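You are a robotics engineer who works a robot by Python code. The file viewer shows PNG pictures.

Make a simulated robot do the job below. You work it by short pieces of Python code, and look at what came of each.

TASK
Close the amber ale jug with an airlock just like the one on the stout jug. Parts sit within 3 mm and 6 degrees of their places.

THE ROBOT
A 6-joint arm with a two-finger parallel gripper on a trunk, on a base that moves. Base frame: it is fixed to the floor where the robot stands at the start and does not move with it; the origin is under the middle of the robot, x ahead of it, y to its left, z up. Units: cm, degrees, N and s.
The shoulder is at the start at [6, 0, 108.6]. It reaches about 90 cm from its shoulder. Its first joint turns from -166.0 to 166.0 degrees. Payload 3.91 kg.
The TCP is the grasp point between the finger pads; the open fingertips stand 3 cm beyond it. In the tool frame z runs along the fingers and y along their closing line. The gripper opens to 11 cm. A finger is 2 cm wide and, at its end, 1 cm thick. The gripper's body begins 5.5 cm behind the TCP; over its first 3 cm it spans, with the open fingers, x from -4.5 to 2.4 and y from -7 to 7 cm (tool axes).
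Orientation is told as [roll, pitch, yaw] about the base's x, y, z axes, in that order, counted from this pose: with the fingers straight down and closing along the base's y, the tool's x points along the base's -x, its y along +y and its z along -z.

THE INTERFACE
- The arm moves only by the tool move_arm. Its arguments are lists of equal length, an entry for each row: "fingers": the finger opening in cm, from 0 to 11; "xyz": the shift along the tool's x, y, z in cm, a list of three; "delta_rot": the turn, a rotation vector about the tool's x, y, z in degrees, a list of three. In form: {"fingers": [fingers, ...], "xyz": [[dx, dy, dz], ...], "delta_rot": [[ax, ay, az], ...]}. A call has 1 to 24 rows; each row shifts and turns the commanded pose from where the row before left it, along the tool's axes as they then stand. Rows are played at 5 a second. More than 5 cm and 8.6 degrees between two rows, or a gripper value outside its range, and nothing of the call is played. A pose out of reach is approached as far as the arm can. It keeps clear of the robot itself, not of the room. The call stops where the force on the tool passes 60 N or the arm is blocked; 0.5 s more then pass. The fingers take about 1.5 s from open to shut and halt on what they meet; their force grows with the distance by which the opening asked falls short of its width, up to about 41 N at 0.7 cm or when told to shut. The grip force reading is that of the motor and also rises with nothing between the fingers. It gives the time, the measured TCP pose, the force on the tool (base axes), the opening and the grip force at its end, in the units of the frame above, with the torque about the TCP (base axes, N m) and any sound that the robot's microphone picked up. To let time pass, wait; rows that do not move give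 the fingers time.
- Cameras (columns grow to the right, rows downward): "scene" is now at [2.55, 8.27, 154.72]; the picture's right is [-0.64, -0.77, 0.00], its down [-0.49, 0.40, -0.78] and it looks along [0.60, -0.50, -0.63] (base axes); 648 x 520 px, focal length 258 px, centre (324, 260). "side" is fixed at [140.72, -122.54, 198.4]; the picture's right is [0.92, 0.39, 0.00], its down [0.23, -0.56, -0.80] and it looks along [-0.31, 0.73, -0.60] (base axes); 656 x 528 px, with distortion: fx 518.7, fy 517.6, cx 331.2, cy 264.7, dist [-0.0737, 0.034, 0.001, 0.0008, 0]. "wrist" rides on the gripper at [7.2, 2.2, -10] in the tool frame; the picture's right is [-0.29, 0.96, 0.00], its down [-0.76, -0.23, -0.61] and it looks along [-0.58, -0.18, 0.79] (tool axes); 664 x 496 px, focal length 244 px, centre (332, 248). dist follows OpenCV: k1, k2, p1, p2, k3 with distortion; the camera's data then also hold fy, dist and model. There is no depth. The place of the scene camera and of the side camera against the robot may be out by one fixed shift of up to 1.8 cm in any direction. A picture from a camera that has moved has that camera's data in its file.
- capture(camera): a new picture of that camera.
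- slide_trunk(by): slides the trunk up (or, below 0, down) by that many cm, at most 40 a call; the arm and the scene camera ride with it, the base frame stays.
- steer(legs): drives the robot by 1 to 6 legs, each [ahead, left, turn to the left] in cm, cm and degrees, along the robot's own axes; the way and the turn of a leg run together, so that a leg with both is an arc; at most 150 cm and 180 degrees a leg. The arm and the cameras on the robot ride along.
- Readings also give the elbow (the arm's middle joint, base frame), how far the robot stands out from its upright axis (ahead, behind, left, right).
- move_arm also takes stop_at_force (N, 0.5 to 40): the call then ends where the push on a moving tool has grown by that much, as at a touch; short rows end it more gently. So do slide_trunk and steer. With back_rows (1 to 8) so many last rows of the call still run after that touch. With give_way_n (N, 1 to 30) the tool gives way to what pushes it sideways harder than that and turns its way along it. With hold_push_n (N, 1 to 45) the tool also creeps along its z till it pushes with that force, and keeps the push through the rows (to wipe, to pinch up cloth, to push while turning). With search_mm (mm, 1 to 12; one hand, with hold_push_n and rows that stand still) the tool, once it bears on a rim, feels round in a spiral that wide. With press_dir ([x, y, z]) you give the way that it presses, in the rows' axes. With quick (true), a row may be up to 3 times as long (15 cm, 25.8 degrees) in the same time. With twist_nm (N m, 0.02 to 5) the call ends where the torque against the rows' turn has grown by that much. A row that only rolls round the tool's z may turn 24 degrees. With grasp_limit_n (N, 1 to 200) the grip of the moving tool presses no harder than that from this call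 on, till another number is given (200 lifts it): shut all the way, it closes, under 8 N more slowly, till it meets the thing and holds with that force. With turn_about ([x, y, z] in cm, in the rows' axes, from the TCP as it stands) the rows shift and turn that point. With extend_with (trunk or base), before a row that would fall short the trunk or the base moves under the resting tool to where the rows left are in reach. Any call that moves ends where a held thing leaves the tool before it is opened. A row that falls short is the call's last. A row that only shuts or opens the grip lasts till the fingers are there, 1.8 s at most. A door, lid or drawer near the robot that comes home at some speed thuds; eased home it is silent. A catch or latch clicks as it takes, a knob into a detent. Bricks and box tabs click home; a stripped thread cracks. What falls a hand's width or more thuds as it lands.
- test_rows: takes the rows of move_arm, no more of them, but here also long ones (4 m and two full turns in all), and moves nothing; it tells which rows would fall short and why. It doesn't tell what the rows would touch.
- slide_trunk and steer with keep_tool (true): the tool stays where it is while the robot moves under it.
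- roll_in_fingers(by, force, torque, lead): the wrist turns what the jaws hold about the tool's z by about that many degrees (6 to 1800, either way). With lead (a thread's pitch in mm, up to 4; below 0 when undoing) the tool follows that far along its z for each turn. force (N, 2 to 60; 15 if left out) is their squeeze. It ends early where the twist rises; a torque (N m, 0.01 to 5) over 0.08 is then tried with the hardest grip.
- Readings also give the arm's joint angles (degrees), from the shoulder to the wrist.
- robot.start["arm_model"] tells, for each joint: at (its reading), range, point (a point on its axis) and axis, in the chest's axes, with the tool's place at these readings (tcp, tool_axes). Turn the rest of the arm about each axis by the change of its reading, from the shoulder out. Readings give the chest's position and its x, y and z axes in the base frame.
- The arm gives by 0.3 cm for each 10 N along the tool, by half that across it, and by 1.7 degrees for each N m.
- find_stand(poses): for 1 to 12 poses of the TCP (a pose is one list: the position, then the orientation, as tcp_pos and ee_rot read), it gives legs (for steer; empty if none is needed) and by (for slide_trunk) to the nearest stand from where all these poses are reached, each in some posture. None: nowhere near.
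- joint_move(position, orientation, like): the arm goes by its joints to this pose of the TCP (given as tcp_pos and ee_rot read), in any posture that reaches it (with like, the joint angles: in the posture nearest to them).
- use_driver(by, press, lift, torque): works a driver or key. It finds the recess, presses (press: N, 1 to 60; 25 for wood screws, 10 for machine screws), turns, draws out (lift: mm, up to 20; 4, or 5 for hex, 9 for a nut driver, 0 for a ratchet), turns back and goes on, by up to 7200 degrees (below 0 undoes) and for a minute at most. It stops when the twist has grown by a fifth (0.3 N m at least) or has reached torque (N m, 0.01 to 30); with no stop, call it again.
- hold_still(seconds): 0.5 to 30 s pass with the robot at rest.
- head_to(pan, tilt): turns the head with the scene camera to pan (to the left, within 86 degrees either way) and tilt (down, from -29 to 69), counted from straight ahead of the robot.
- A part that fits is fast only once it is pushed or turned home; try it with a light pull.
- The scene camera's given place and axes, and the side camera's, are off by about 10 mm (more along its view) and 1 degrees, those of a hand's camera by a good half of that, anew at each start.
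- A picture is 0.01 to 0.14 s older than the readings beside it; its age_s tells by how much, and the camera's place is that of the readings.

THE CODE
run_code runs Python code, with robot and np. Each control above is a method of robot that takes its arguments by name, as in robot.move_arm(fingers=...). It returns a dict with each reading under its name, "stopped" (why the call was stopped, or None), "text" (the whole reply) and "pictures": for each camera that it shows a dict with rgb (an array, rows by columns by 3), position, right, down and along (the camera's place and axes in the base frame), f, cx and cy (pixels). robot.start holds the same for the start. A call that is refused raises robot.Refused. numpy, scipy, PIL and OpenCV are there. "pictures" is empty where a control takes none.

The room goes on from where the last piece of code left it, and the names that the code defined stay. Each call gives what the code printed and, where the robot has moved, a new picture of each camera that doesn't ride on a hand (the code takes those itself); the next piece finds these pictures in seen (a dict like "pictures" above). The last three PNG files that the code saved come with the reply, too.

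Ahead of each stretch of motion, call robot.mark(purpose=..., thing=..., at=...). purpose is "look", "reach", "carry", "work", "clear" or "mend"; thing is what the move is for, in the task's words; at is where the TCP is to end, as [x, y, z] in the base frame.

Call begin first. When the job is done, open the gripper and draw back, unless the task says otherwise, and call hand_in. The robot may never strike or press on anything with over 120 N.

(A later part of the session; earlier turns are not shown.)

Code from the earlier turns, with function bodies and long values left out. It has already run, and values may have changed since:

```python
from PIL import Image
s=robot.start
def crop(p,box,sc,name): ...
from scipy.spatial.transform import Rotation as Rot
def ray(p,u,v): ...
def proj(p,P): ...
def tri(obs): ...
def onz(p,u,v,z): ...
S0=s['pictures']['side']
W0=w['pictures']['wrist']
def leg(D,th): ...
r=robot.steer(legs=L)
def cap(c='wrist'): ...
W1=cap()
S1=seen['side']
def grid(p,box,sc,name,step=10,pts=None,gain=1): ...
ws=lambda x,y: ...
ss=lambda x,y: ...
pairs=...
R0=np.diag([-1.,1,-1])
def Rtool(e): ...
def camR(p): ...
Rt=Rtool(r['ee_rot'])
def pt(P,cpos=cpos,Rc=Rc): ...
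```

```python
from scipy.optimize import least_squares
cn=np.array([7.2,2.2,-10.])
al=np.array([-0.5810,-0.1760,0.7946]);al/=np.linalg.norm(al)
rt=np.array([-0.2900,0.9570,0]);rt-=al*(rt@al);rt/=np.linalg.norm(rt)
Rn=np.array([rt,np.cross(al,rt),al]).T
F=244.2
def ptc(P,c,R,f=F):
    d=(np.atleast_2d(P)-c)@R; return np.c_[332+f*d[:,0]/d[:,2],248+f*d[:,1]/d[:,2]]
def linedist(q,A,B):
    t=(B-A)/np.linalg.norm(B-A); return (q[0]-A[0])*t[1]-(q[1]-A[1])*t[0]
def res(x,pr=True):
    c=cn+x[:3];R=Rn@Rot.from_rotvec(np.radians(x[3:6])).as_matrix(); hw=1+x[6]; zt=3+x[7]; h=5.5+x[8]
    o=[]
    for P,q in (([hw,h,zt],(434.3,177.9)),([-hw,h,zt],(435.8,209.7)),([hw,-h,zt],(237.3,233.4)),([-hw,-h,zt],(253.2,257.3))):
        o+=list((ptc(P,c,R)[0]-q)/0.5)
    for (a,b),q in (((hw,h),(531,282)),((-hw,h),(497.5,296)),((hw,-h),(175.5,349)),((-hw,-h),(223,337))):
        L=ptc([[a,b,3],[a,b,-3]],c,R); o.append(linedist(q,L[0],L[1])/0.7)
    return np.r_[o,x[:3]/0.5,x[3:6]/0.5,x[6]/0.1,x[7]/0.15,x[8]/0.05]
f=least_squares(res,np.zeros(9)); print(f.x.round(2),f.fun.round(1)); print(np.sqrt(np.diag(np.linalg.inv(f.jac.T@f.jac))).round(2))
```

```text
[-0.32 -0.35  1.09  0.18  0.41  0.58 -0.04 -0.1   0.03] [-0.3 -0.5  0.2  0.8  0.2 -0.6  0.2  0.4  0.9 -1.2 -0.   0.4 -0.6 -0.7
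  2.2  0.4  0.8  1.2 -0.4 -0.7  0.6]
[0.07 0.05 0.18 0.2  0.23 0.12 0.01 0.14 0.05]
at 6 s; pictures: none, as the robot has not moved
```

```python
from scipy.interpolate import CubicSpline, PchipInterpolator
class St: pass
st=St(); st.p=np.array(r['tcp_pos'],float); st.R=Rtool(r['ee_rot']); st.g=11.0; st.last=r
views=[]
def addview(name,p,rr):
    views.append(dict(name=name,p=p,tcp=np.array(rr['tcp_pos']),rot=np.array(rr['ee_rot']),q=rr['joint angles'],cmd=st.p.copy(),cmdR=st.R.copy(),gw=rr['grip_width']))
    return views[-1]
addview('W1',W1,r)
def rows_from(Ps,Rs):
    p,R=st.p.copy(),st.R.copy(); xyz=[];dr=[]
    for P,Q in zip(Ps,Rs):
        xyz.append([float(v) for v in R.T@(P-p)]); dr.append([float(v) for v in np.degrees(Rot.from_matrix(R.T@Q).as_rotvec())]); p,R=P,Q
    return xyz,dr
def plan(wps,yaw=None,g=None,step=3.0,rstep=6.5,n=None,rot=None,rspan=(0,1),gspan=(0,1)):
    W=np.vstack([st.p]+[np.array(w_,float) for w_ in wps]); d=np.r_[0,np.cumsum(np.linalg.norm(np.diff(W,axis=0),axis=1))]
    Rg=Rtool(rot) if rot is not None else (st.R if yaw is None else Rtool([0,0,yaw]))
    rv=Rot.from_matrix(st.R.T@Rg).as_rotvec(); ang=np.degrees(np.linalg.norm(rv))
    if n is None: n=int(min(24,max(2,np.ceil(1.35*d[-1]/step),np.ceil(1.35*ang/rstep/(rspan[1]-rspan[0])))))
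    t=np.arange(1,n+1)/n; u=0.3*t+0.7*(3*t*t-2*t**3)
    Ps=PchipInterpolator(d/d[-1],W)(u) if d[-1]>1e-6 else np.repeat(W[:1],n,0)
    ur=np.clip((u-rspan[0])/(rspan[1]-rspan[0]),0,1); ug=np.clip((u-gspan[0])/(gspan[1]-gspan[0]),0,1)
    Rs=[st.R@Rot.from_rotvec(rv*k).as_matrix() for k in ur]
    G=[float(st.g if g is None else st.g+(g-st.g)*k) for k in ug]
    return Ps,Rs,G
def brief(rr):
    print({k:rr.get(k) for k in('stopped','clock','tcp_pos','ee_rot','ft_force','moment','grip_width','gripper_force','joint angles')})
    known=('clock','tcp_pos','ee_rot','ft_force','moment','grip_width','gripper_force','joint angles','elbow','robot x','stands out','chest axes','head pan')
    print(' | '.join(l for l in rr['text'].split('\n') if not l.startswith(known)))
def run(Ps,Rs,G,**kw):
    xyz,dr=rows_from(Ps,Rs)
    rr=robot.move_arm(fingers=list(G),xyz=xyz,delta_rot=dr,**kw)
    st.p,st.R,st.g=np.array(Ps[-1]),Rs[-1],G[-1]; st.last=rr
    brief(rr); print('cmd',st.p.round(2),'meas-cmd',(np.array(rr['tcp_pos'])-st.p).round(2))
    return rr
def test(Ps,Rs,G):
    xyz,dr=rows_from(Ps,Rs); print(robot.test_rows(fingers=list(G),xyz=xyz,delta_rot=dr)['text'])
def look(name):
    p=cap(); v=addview(name,p,st.last); print(name,'cam in tool',(Rtool(v['rot']).T@(p['position']-v['tcp'])).round(2)); return v
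P=plan([[78.5,-36,113]],yaw=-62,g=8)
test(*P)
robot.mark(purpose='reach',thing='bung',at=[72.7,-46.3,86])
r=run(*P)
v=look('W2'); crop(v['p'],(0,0,664,496),2,'a.png')
```

```text
every row is in reach
{'stopped': None, 'clock': 9.0, 'tcp_pos': [78.32, -35.99, 113.26], 'ee_rot': [-0.1, 0.1, -61.9], 'ft_force': [-0.5, -0.6, -0.4], 'moment': [-0.01, 0.01, -0.02], 'grip_width': 7.95, 'gripper_force': 0.1, 'joint angles': [-14.8, 15.9, 0.0, 87.5, 0.0, 76.6, -7.9]}
joints allow a turn about the tool's z of: [180.0, -160.0] | trunk travel left (down, up): [-52.6, 6.4] | chest position: [64.28, 6.78, 108.71]
cmd [ 78.5 -36.  113. ] meas-cmd [-0.18  0.01  0.26]
W2 cam in tool [ 7.18  2.26 -9.88]
at 9 s; pictures: scene, side, a.png
```

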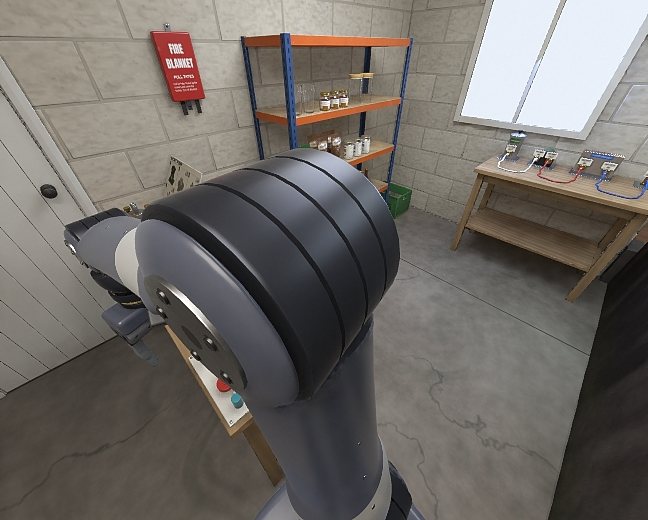

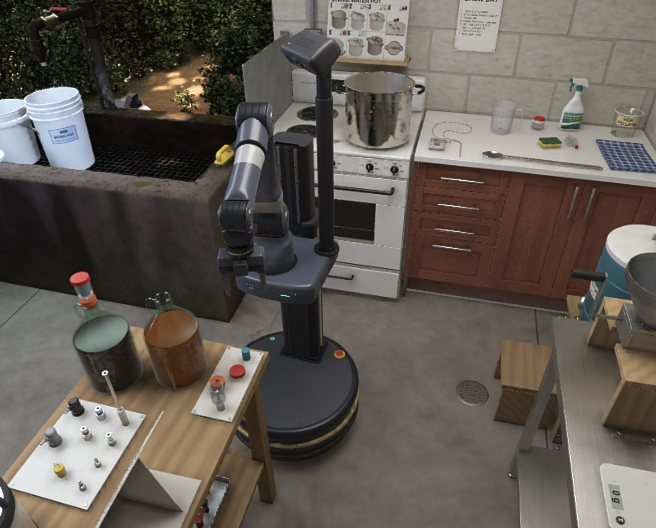

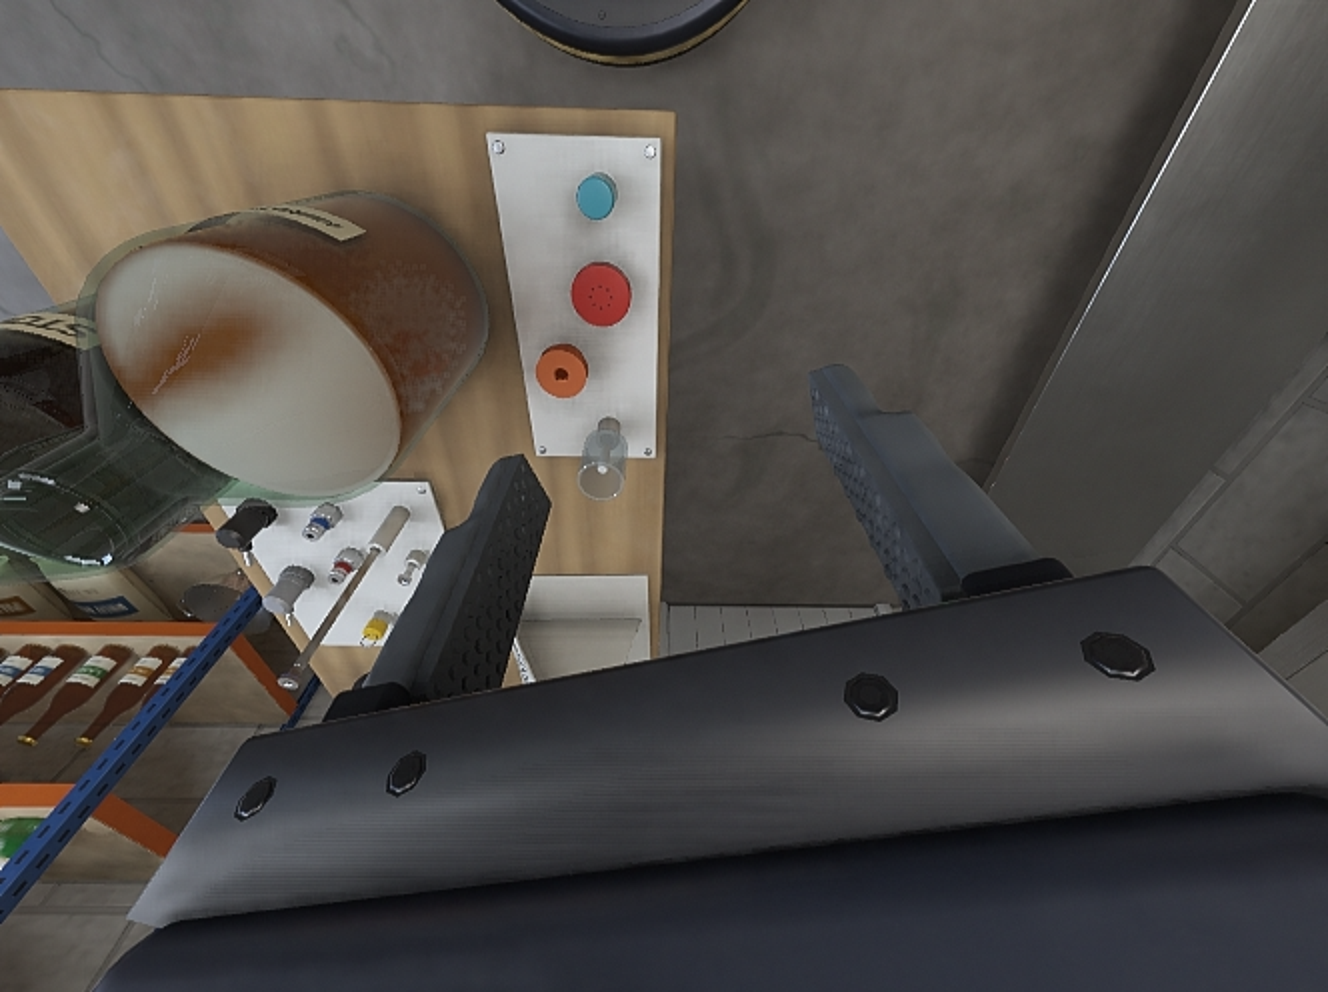

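```python
from scipy.ndimage import map_coordinates, gaussian_filter
def avgimg(c='wrist',n=6):
    ps=[cap(c) for _ in range(n)]; p=dict(ps[-1]); p['rgb']=np.mean([q['rgb'].astype(float) for q in ps],0).round().astype(np.uint8); return p
def toolpose(v):
    R=camR(v['p'])@Rn.T
    R=Rot.from_matrix(np.array([R,Rtool(v['rot'])])).mean().as_matrix()
    a=np.array(v['p']['position'])-R@cn
    return (a+v['tcp'])/2,R
cal=dict(c=cn+f.x[:3],R=Rn@Rot.from_rotvec(np.radians(f.x[3:6])).as_matrix())
def camof(v,x6=None,d=None):
    t,R=toolpose(v)
    if d is None: d=v.get('d',np.zeros(6))
    t=t+d[:3]; R=Rot.from_rotvec(np.radians(d[3:])).as_matrix()@R
    c,Rc=(cal['c'],cal['R']) if x6 is None else (cn+x6[:3],Rn@Rot.from_rotvec(np.radians(x6[3:6])).as_matrix())
    M=R@Rc
    return dict(position=t+R@c,right=M[:,0],down=M[:,1],along=M[:,2],f=F,cx=332.,cy=248.,rgb=v['p']['rgb'])
def pj(p,P):
    return np.array([proj(p,q) for q in np.atleast_2d(P)]) if 'dist' in p else ptc(P,p['position'],np.array([p['right'],p['down'],p['along']]).T,p['f'])+[p['cx']-332,p['cy']-248]
def circ(c,r_,a=None):
    a=np.radians(np.arange(0,360,10) if a is None else a); return np.c_[c[0]+r_*np.cos(a),c[1]+r_*np.sin(a),np.full(len(a),c[2])]
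V={v['name']:v for v in views}
c1,c2=camof(V['W1']),camof(V['W2'])
h=lambda x,y:(x/2,y/2)
p2=dict(bA=(486,132),bB=(661,139),bC=(657,458),bD=(536,456),bell=(595,198),cap=(601,296),bung=(561,374),body=(600,481))
for n in p2: print(n,tri([(c1,*ws(*pairs[n][0])),(c2,*h(*p2[n]))]))
grid(c2,(235,55,345,165),9,'a.png'); grid(c2,(245,160,345,260),10,'b.png'); grid(c2,(0,190,130,310),8,'c.png',gain=1.7)
```

```text
bA (array([ 65.38, -31.62,  80.51]), [np.float64(0.09), np.float64(0.09)])
bB (array([ 77.09, -29.68,  80.37]), [np.float64(0.01), np.float64(0.01)])
bC (array([ 81.49, -55.16,  80.51]), [np.float64(0.12), np.float64(0.12)])
bD (array([ 69.46, -57.69,  79.86]), [np.float64(0.04), np.float64(0.04)])
bell (array([ 73.35, -33.62,  83.97]), [np.float64(0.04), np.float64(0.04)])
cap (array([ 74.3 , -40.39,  81.81]), [np.float64(0.0), np.float64(0.0)])
bung (array([ 71.78, -46.98,  82.94]), [np.float64(0.01), np.float64(0.01)])
body (array([ 76.35, -52.96,  89.06]), [np.float64(0.01), np.float64(0.01)])
at 9 s; pictures: a.png, b.png, c.png
```

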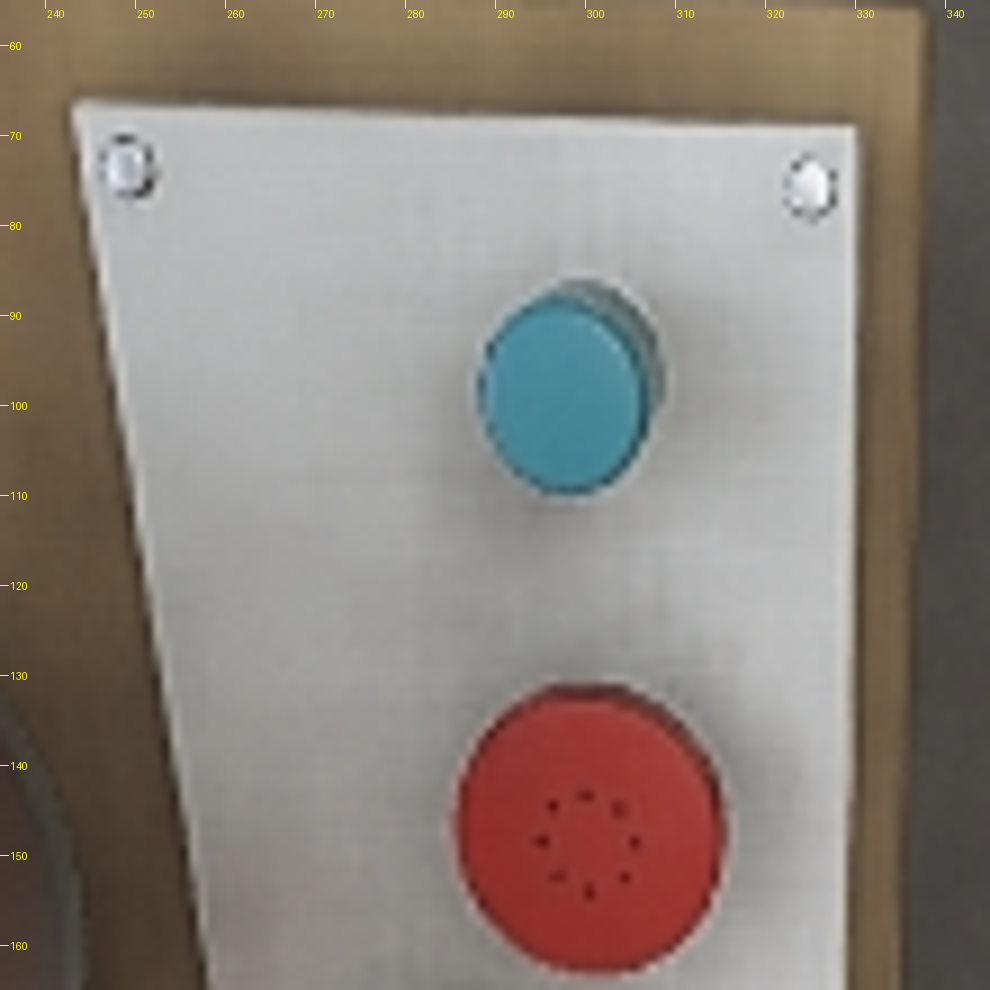

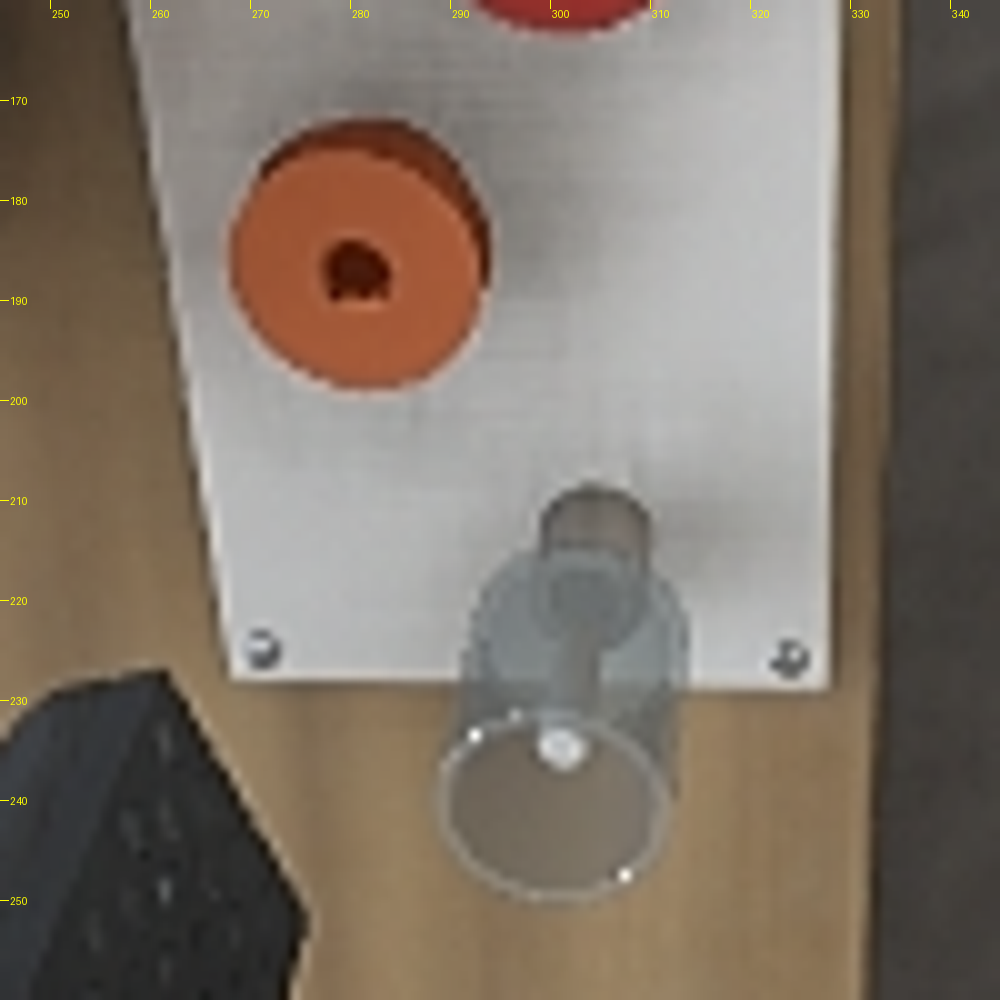

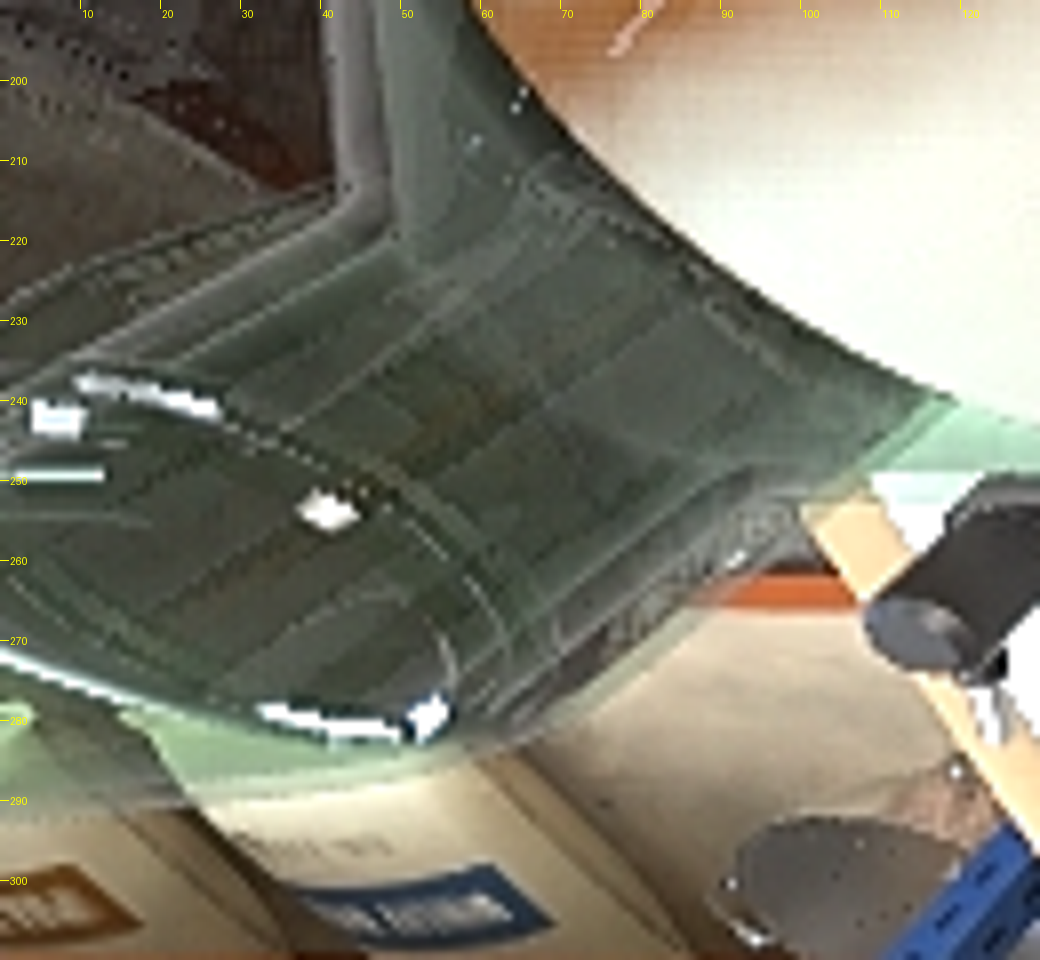

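```python
def edgefind(p,uv,nrm,w=3,chan=None,sign=0):
    img=p['rgb'].astype(float); t=np.arange(-w-1,w+1.01,0.2); out=[];stg=[]
    for q,n_ in zip(uv,nrm):
        tg=np.array([-n_[1],n_[0]]); pr=0
        for k in (-0.7,0,0.7):
            X=q[0]+t*n_[0]+k*tg[0]-.5;Y=q[1]+t*n_[1]+k*tg[1]-.5
            pr=pr+np.stack([map_coordinates(img[...,c],[Y,X],order=1,mode='nearest') for c in range(3)],1)/3
        if chan is None: g=np.linalg.norm(np.gradient(gaussian_filter(pr,(2,0)),axis=0),axis=1)
        else:
            g=np.gradient(gaussian_filter(pr@np.array(chan,float),2)); g=np.abs(g) if sign==0 else g*sign
        g2=g.copy(); g2[:5]=-1e9;g2[-5:]=-1e9; i=int(np.argmax(g2)); lo,hi=max(i-4,0),i+5
        ww=np.clip(g[lo:hi]-0.5*g[i],0,None); tt=(ww@t[lo:hi])/max(ww.sum(),1e-9)
        out.append(q+tt*n_); stg.append(g[i]*5)
    return np.array(out),np.array(stg)
def circ_edges(p,c,r_,a,w=3,**k):
    a=np.array(a,float); uv=pj(p,circ(c,r_,a)); tg=pj(p,circ(c,r_,a+1))-pj(p,circ(c,r_,a-1)); n_=np.c_[tg[:,1],-tg[:,0]]; n_/=np.linalg.norm(n_,axis=1)[:,None]
    o=pj(p,circ(c,r_*1.01,a))-uv; n_*=np.sign((o*n_).sum(1))[:,None]
    return edgefind(p,uv,n_,w,**k)
def rays(p,uv):
    if 'dist' in p: return np.array([ray(p,*q)[1] for q in uv])
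    uv=np.atleast_2d(uv); return np.outer((uv[:,0]-p['cx'])/p['f'],p['right'])+np.outer((uv[:,1]-p['cy'])/p['f'],p['down'])+p['along']
def circ_res(p,uv,c,r_):
    D=rays(p,uv); o=p['position']; X=o+D*((c[2]-o[2])/D[:,2])[:,None]
    a=np.degrees(np.arctan2(X[:,1]-c[1],X[:,0]-c[0])); q=pj(p,circ(c,r_,a)); tg=pj(p,circ(c,r_,a+.5))-pj(p,circ(c,r_,a-.5)); tg/=np.linalg.norm(tg,axis=1)[:,None]
    e=np.atleast_2d(uv)-q; return e[:,0]*tg[:,1]-e[:,1]*tg[:,0]
def sil_res(p,uv,c,r_):
    D=rays(p,uv); o=p['position']; dd=D[:,:2]/np.linalg.norm(D[:,:2],axis=1)[:,None]; e=np.array(c[:2])-o[:2]
    return (np.abs(e[0]*dd[:,1]-e[1]*dd[:,0])-r_)
liq2=np.array([(97,300),(110,265),(165,241),(230,252),(300,292),(365,355),(400,425),(385,475),(330,497),(250,483),(170,437),(115,370)])/2
liq1=np.array([(173,292),(176,283),(179,300),(250,299),(244,290),(247,312),(235,319)])
fj=least_squares(lambda x:np.r_[circ_res(c2,liq2,x[:3],x[3]),circ_res(c1,liq1,x[:3],x[3])],[57.5,-45,97,7.5],loss='soft_l1'); print(fj.x.round(2),fj.fun.round(1))
J=fj.x
pts=np.vstack([pj(c2,circ([J[0],J[1],z],r_,np.arange(0,360,3))) for z,r_ in((J[2],J[3]),(J[2],8),(81,8),(107.5,2.1))])
grid(c2,(0,80,260,310),4.5,'a.png',gain=1.4,pts=pts,step=20)
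print('sil',sil_res(c1,np.array([(260,280.),(254,297),(190,257),(178,277)]),J,0), sil_res(c2,np.array([(225,201.),(130,103)]),J,0))
```

```text
[ 56.42 -45.41  95.75   7.65] [-0.5 -2.4 -1.8  0.5  3.7  4.  -0.2 -1.8 -0.6  0.4  0.3  1.1  0.7  1.5
  3.3 -0.8 -0.1  0.3  1.2]
sil [8.01180473 7.88439005 8.0441806  7.7065125 ] [8.3024926  8.38853039]
at 9 s; pictures: a.png
```

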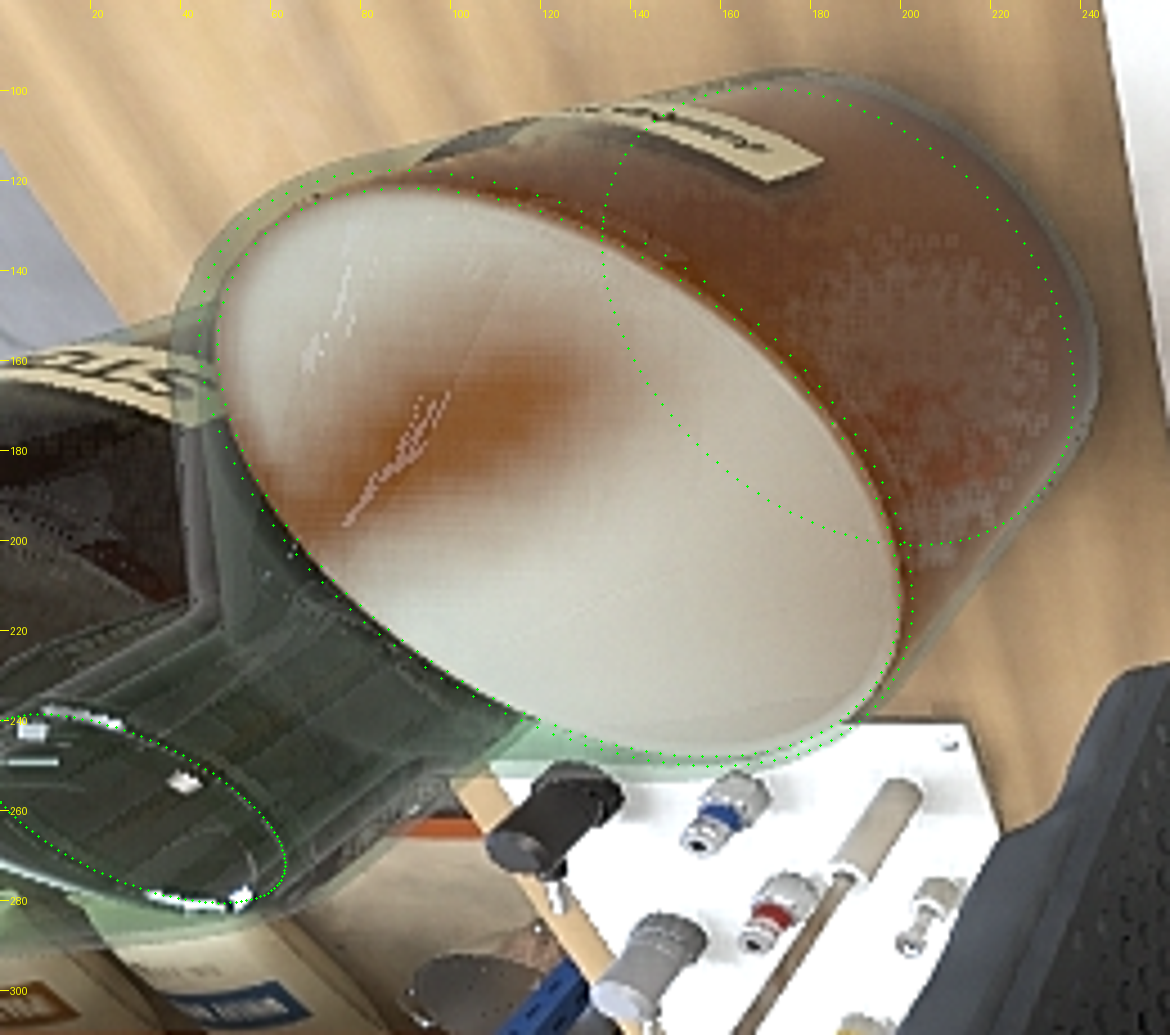

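```python
P=plan([[73.6,-44.6,100],[71.9,-46.95,91.5]],yaw=-42,g=5.6,rspan=(0,.7))
r=run(*P)
v=look('W3'); c3=camof(v); crop(v['p'],(0,0,664,496),2,'a.png')
grid(c3,(290,130,380,240),10,'b.png')
```

```text
{'stopped': None, 'clock': 12.0, 'tcp_pos': [71.71, -47.0, 91.73], 'ee_rot': [0.3, 0.4, -41.8], 'ft_force': [-0.3, 1.0, 0.5], 'moment': [0.01, 0.03, -0.02], 'grip_width': 5.62, 'gripper_force': 0.0, 'joint angles': [-2.9, 46.4, 0.0, 83.2, 0.0, 50.7, -39.9]}
joints allow a turn about the tool's z of: [210.0, -130.0] | trunk travel left (down, up): [-52.6, 6.4] | chest position: [64.31, 6.64, 108.63]
cmd [ 71.9  -46.95  91.5 ] meas-cmd [-0.19 -0.05  0.23]
W3 cam in tool [ 6.96  2.25 -9.91]
at 12 s; pictures: scene, side, a.png, b.png
```

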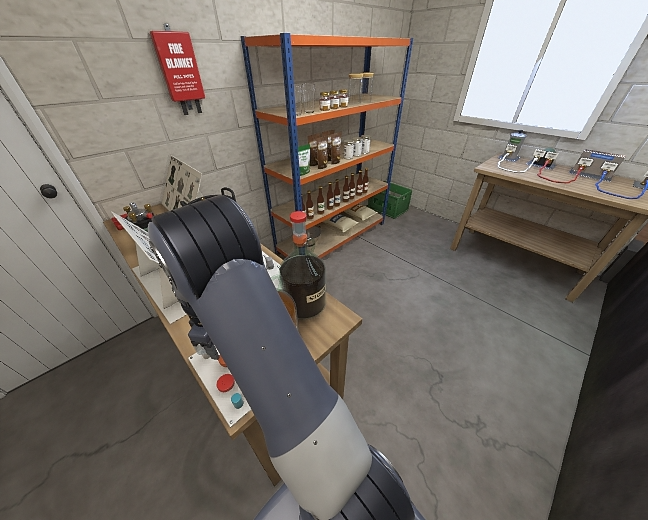

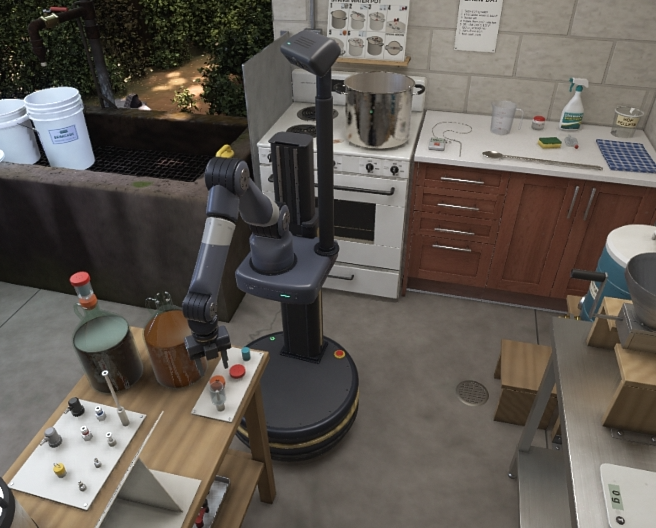

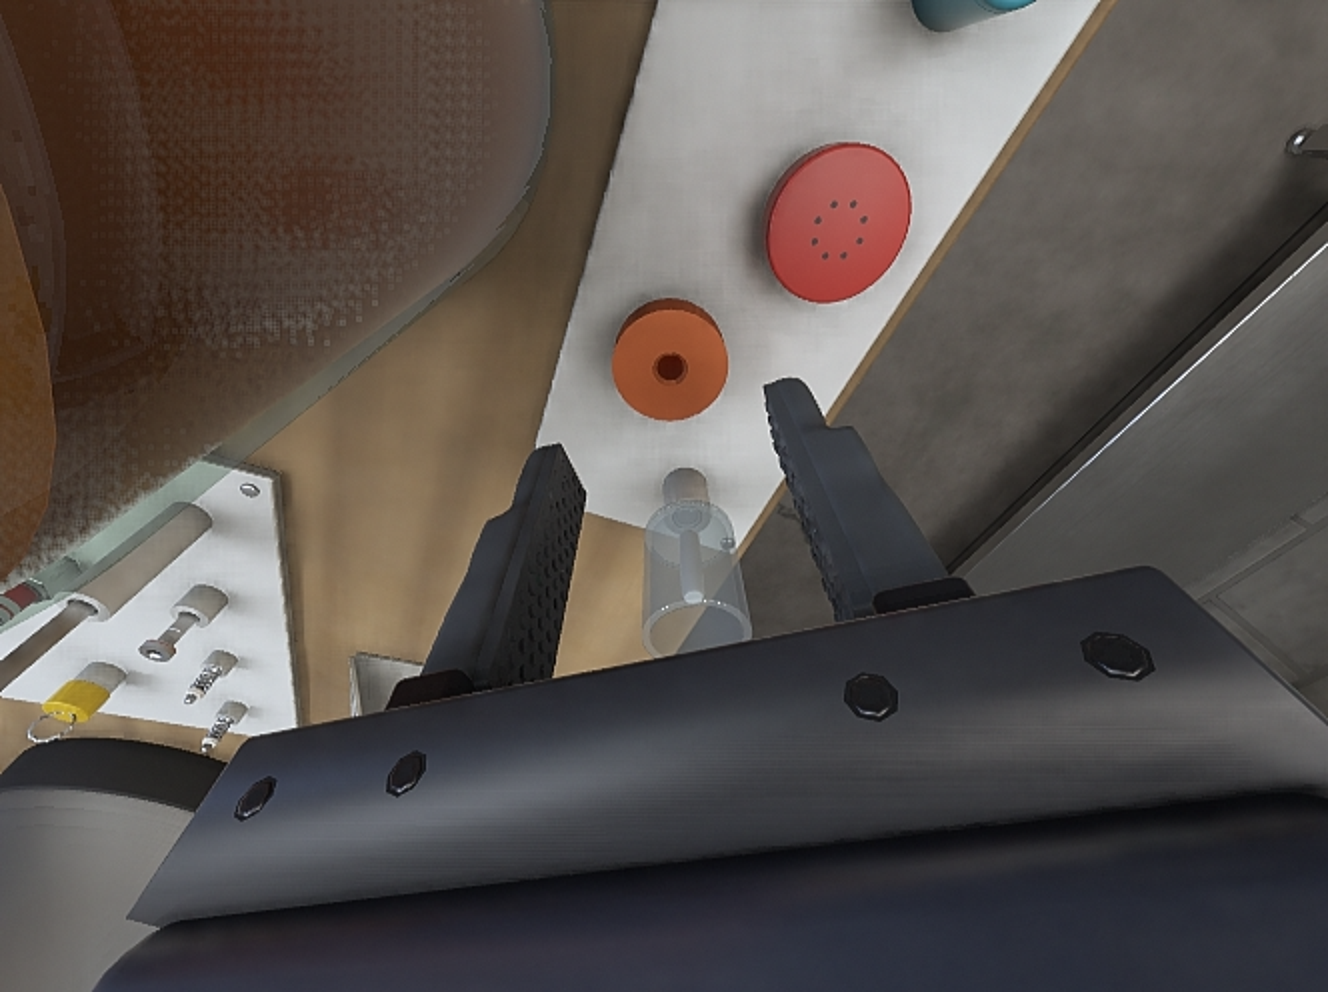

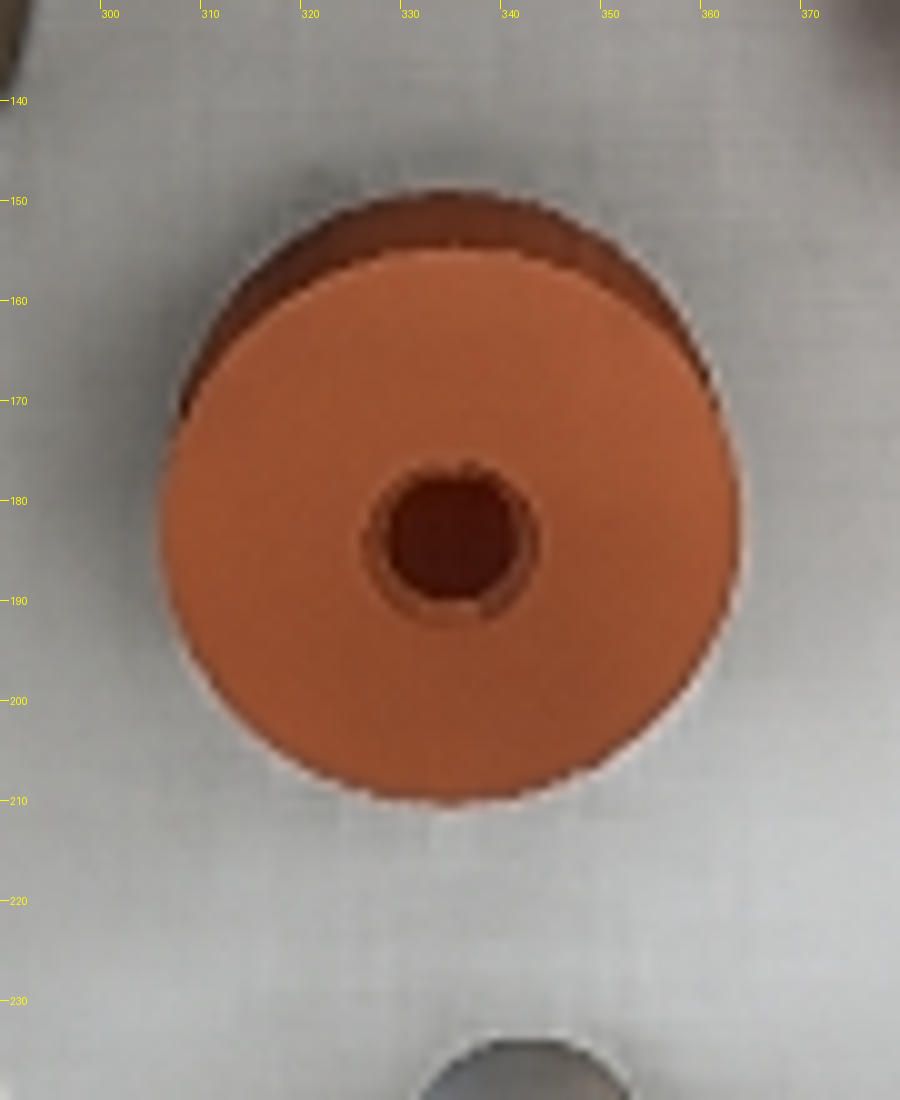

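```python
def fingerpts(w_,c=None):
    return np.array([[a*(1+f.x[6]),b*(w_/2+f.x[8]),3+f.x[7]] for b in (1,-1) for a in (1,-1)])
def sheet(items,name,sc=10,half=20,gain=1.5,cols=3):
    ims=[]
    for p,(u,v_),pts in items:
        u,v_=int(u),int(v_); grid(p,(u-half,v_-half,u+half,v_+half),sc,'_t.tmp.bmp',step=5,pts=pts,gain=gain); ims.append(Image.open('_t.tmp.bmp').copy())
    w_=ims[0].width; o=Image.new('RGB',(w_*cols,w_*((len(ims)+cols-1)//cols)))
    for i,im in enumerate(ims): o.paste(im,((i%cols)*w_,(i//cols)*w_))
    o.save(name)
it=[]
for c,w_ in ((c1,11.0),(c2,8.0),(c3,5.6)):
    q=ptc(fingerpts(w_),cal['c'],cal['R']); print(w_,q.round(1).tolist())
    it+= [(c,q[:2].mean(0),q),(c,q[2:].mean(0),q)]
sheet([it[i] for i in (0,2,4,1,3,5)],'a.png',sc=9,half=22,gain=1.8)
grid(c3,(305,225,395,335),10,'b.png',gain=1.3)
grid(c3,(375,60,465,160),10,'c.png')
for v in views: print(v['rot'],Rot.from_matrix(camR(v['p'])@Rn.T@R0).as_euler('xyz',degrees=True).round(2), (toolpose(v)[0]-v['cmd']).round(2))
```

```text
11.0 [[434.1, 177.7], [435.9, 210.1], [237.4, 233.1], [253.3, 257.5]]
8.0 [[404.0, 186.1], [408.2, 217.3], [261.0, 226.4], [275.4, 251.8]]
5.6 [[380.8, 192.7], [386.8, 222.8], [280.5, 221.0], [293.6, 247.0]]
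[ -0.1   0.  -84.6] [-9.000e-02  5.000e-02 -8.453e+01] [-0.08 -0.    0.01]
[ -0.1   0.1 -61.9] [ -0.1    0.17 -61.88] [-0.15  0.02  0.2 ]
[  0.3   0.4 -41.8] [  0.16   0.23 -41.69] [-0.08 -0.12  0.19]
at 12 s; pictures: a.png, b.png, c.png
```

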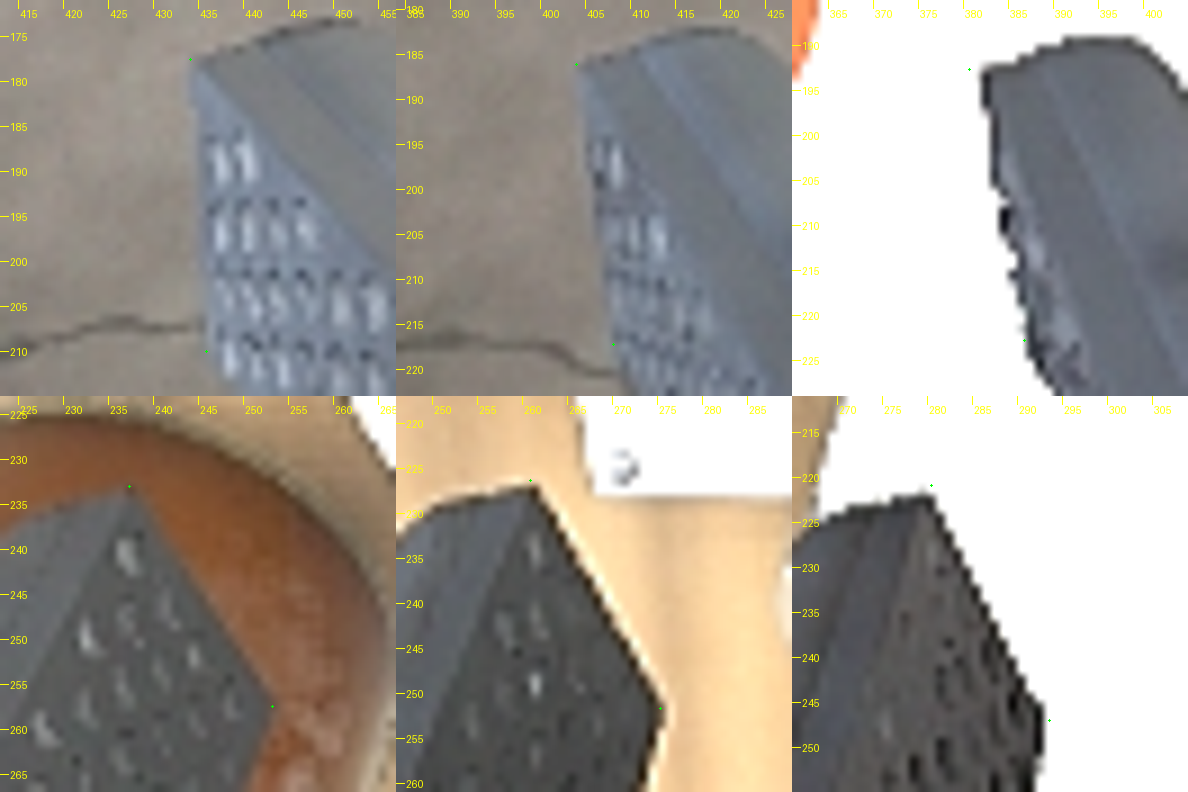

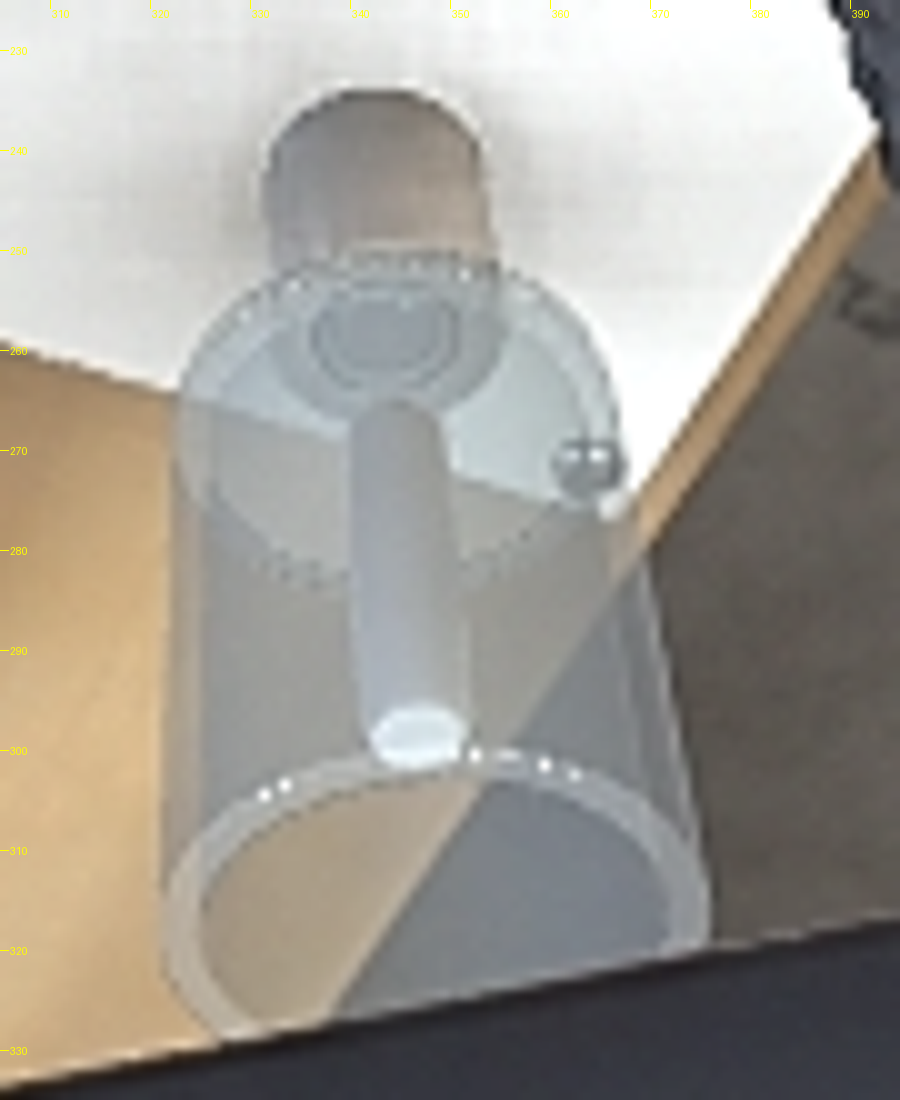

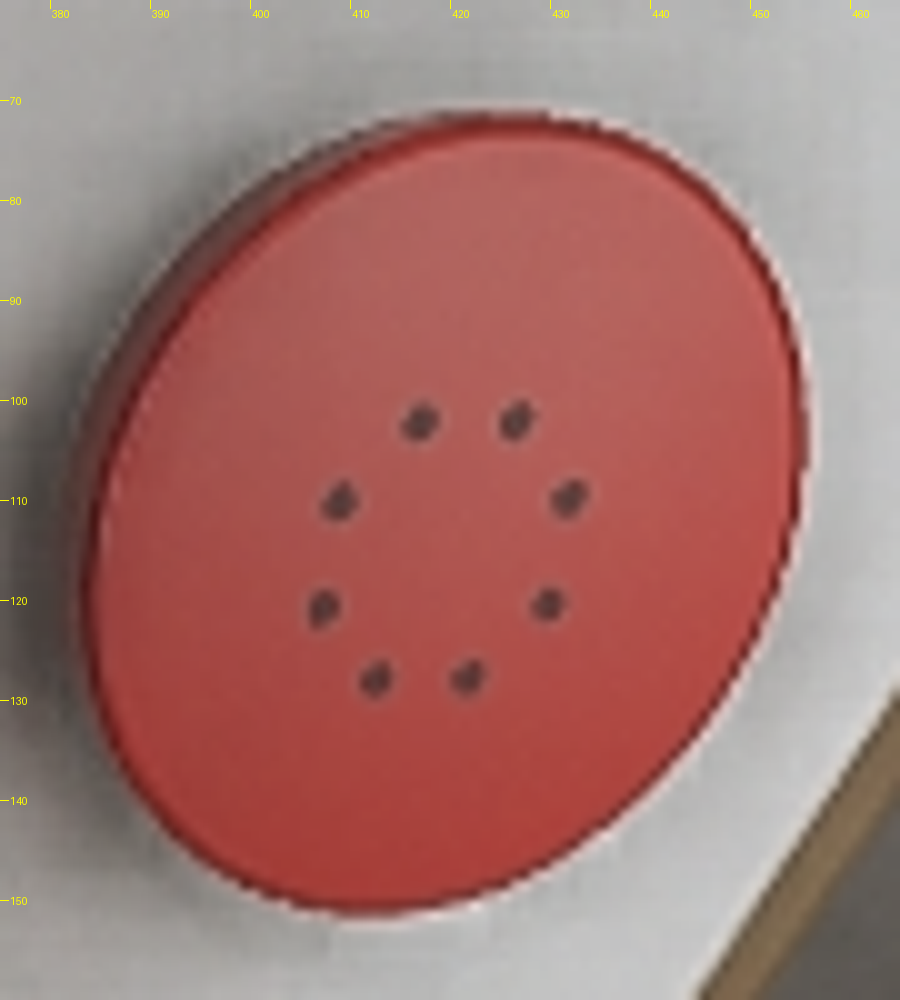

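```python
V={v['name']:v for v in views}
OBJ={}  # name -> params ; point: xyz ; circle: xyz r
OBS=[]  # (view,obj,kind,uv,sigma)
def addpt(n,vn,uv,sg=0.5): OBS.append((vn,n,'p',np.array(uv,float),sg))
def addcirc(n,vn,a,w=2.5,sg=0.4,mins=6,**k):
    c=camof(V[vn]); uv,sg_=circ_edges(c,OBJ[n][:3],OBJ[n][3],a,w,**k); uv=uv[sg_>mins]
    OBS[:]=[o for o in OBS if not(o[0]==vn and o[1]==n and o[2]=='c')]
    OBS.append((vn,n,'c',uv,sg*np.sqrt(max(len(uv),8)/8))); return uv
X6=f.x[:9].copy()
FING=[(11.0,[(434.3,177.9),(435.8,209.7),(237.3,233.4),(253.2,257.3)]),(8.0,[(404.0,186.3),None,(261.2,226.7),(275.6,251.9)]),(5.6,[(381.6,192.4),None,(280.6,221.6),(293.2,246.6)])]
EXTRA=[]
def BA(show=True,fixcal=False):
    global X6
    vn=sorted({o[0] for o in OBS}); on=sorted({o[1] for o in OBS}); idx={};k=9+6*len(vn)
    for n in on: idx[n]=slice(k,k+len(OBJ[n]));k+=len(OBJ[n])
    x0=np.concatenate([X6]+[V[n].get('d',np.zeros(6)) for n in vn]+[OBJ[n] for n in on])
    def rs(x,parts=False):
        o=[res(x[:9])]; c=cn+x[:3];R=Rn@Rot.from_rotvec(np.radians(x[3:6])).as_matrix()
        for w_,qs in FING[1:]:
            Pp=ptc(np.array([[a*(1+x[6]),b*(w_/2+x[8]),3+x[7]] for b in (1,-1) for a in (1,-1)]),c,R)
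            o+=[(Pp[i]-q)/0.6 for i,q in enumerate(qs) if q]
        cams={}
        for i,n in enumerate(vn):
            d=x[9+6*i:15+6*i]; cams[n]=camof(V[n],x,d); o.append(np.r_[d[:3]/V[n].get('sp',0.07),d[3:]/0.09])
        for e in EXTRA: o.append(np.atleast_1d(e({n:x[idx[n]] for n in on})))
        o2=[]
        for a,n,kd,uv,sg in OBS:
            q=x[idx[n]]
            o2.append(((pj(cams[a],q[:3])[0]-uv) if kd=='p' else circ_res(cams[a],uv,q[:3],q[3]))/sg)
        return o2 if parts else np.concatenate(o+o2)
    ff=least_squares(rs,x0,loss='soft_l1',f_scale=1.5); x=ff.x; sd=np.sqrt(np.diag(np.linalg.pinv(ff.jac.T@ff.jac)))
    X6=x[:9].copy(); cal['c']=cn+x[:3]; cal['R']=Rn@Rot.from_rotvec(np.radians(x[3:6])).as_matrix()
    for i,n in enumerate(vn): V[n]['d']=x[9+6*i:15+6*i].copy()
    for n in on: OBJ[n]=x[idx[n]].copy()
    if show:
        print('cal',X6.round(2),sd[:9].round(2))
        for n in vn: print(n,V[n]['d'].round(2))
        for n in on: print(n,OBJ[n].round(2),sd[idx[n]].round(2))
        print([(o[0],o[1],round(float(np.sqrt((e**2).mean())*o[4]),2)) for o,e in zip(OBS,rs(x,True))])
OBJ.update(bA=np.array([65.4,-31.6,80.4]),bB=np.array([77.1,-29.7,80.4]),bC=np.array([81.5,-55.2,80.4]),bD=np.array([69.5,-57.6,80.4]),sC=np.array([80.5,-54.5,80.5]),
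 bell=np.array([73.35,-33.62,83.97,1.1]),cap=np.array([74.3,-40.39,81.81,2.1]),bung=np.array([71.78,-46.98,82.94,2.0]),body=np.array([76.35,-52.96,89.06,1.7]))
for n in('bA','bB','bC','bD'): addpt(n,'W1',ws(*pairs[n][0]))
for n,q in dict(bA=(242.9,66.1),bB=(330.3,69.1),bC=(327.9,229.0),bD=(268.0,227.9)).items(): addpt(n,'W2',q)
addpt('bC','W3',(366.5,277.0),1.0)
addpt('sC','W1',(333.8,264.9),.8);addpt('sC','W2',(324,225.8),.6);addpt('sC','W3',(363.7,271.7),.6)
addpt('cap','W1',ws(484,469),.5);addpt('cap','W2',(300.3,148.7),.25);addpt('cap','W3',(419.5,115.0),.25)
addpt('bung','W1',ws(463,675),.4);addpt('bung','W2',(280.5,187.2),.5);addpt('bung','W3',(335.1,184.3),.5)
addpt('bell','W1',ws(366,300),.5);addpt('bell','W2',(297.4,99.2),.5)
addpt('body','W1',ws(646,932),.5);addpt('body','W2',(300.2,240.9),.5);addpt('body','W3',(348.6,317.5),1)
EXTRA=[lambda o:[(o[n][2]-o['bA'][2])/0.02 for n in('bB','bC','bD')]]
BA(False)
A=np.arange(0,360,10)
for k in range(2):
    for vn in('W1','W2','W3'):
        addcirc('bung',vn,A,w=2); addcirc('cap',vn,A,w=2)
    for vn in('W1','W2'): addcirc('bell',vn,A,w=1.5)
    BA(k==1)
it=[]
for n in('bung','cap','body'):
  for vn in('W1','W2','W3'):
    c=camof(V[vn]); it.append((c,pj(c,OBJ[n][:3])[0],pj(c,circ(OBJ[n],OBJ[n][3]))))
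sheet(it,'a.png',sc=5,half=42,gain=1.1)
```

```text
code15:32: RuntimeWarning: invalid value encountered in sqrt
  ff=least_squares(rs,x0,loss='soft_l1',f_scale=1.5); x=ff.x; sd=np.sqrt(np.diag(np.linalg.pinv(ff.jac.T@ff.jac)))
cal [-0.27 -0.36  1.15 -0.    0.52  0.61 -0.05 -0.06  0.04] [0.05 0.04 0.18 0.13 0.14 0.1  0.01 0.16 0.04]
W1 [-0.    0.01  0.06 -0.04  0.03  0.  ]
W2 [ 0.01 -0.03 -0.08 -0.01 -0.02 -0.03]
W3 [-0.    0.02  0.01  0.03 -0.01  0.03]
bA [ 65.47 -31.72  80.63] [0.12 0.11 0.27]
bB [ 77.14 -29.76  80.63] [0.1  0.1  0.27]
bC [ 81.47 -55.31  80.63] [0.12 0.18 0.27]
bD [ 69.71 -57.26  80.63] [0.13 0.2  0.27]
bell [ 73.51 -33.37  85.52   3.11] [0.09 0.09 0.26 0.03]
body [ 76.48 -52.64  89.74 377.4 ] [0.09 0.16 0.24 0.  ]
bung [ 71.95 -46.85  83.48   0.5 ] [0.07 0.1  0.23 0.01]
cap [ 74.4  -40.28  82.7    6.78] [0.07 0.09 0.21 0.04]
sC [ 80.6  -54.72  80.76] [0.14 0.19 0.3 ]
[('W1', 'bA', 0.32), ('W1', 'bB', 0.12), ('W1', 'bC', 0.15), ('W1', 'bD', 0.05), ('W2', 'bA', 0.15), ('W2', 'bB', 0.07), ('W2', 'bC', 0.14), ('W2', 'bD', 0.03), ('W3', 'bC', 0.31), ('W1', 'sC', 0.19), ('W2', 'sC', 0.29), ('W3', 'sC', 0.19), ('W1', 'cap', 0.32), ('W2', 'cap', 0.28), ('W3', 'cap', 0.09), ('W1', 'bung', 0.06), ('W2', 'bung', 0.03), ('W3', 'bung', 0.39), ('W1', 'bell', 1.44), ('W2', 'bell', 1.03), ('W1', 'body', 0.22), ('W2', 'body', 0.17), ('W3', 'body', 0.5), ('W1', 'bung', 0.1), ('W1', 'cap', 1.51), ('W2', 'bung', 0.32), ('W2', 'cap', 1.47), ('W3', 'bung', 0.33), ('W3', 'cap', 1.2), ('W1', 'bell', 1.0), ('W2', 'bell', 0.89)]
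at 12 s; pictures: a.png
```

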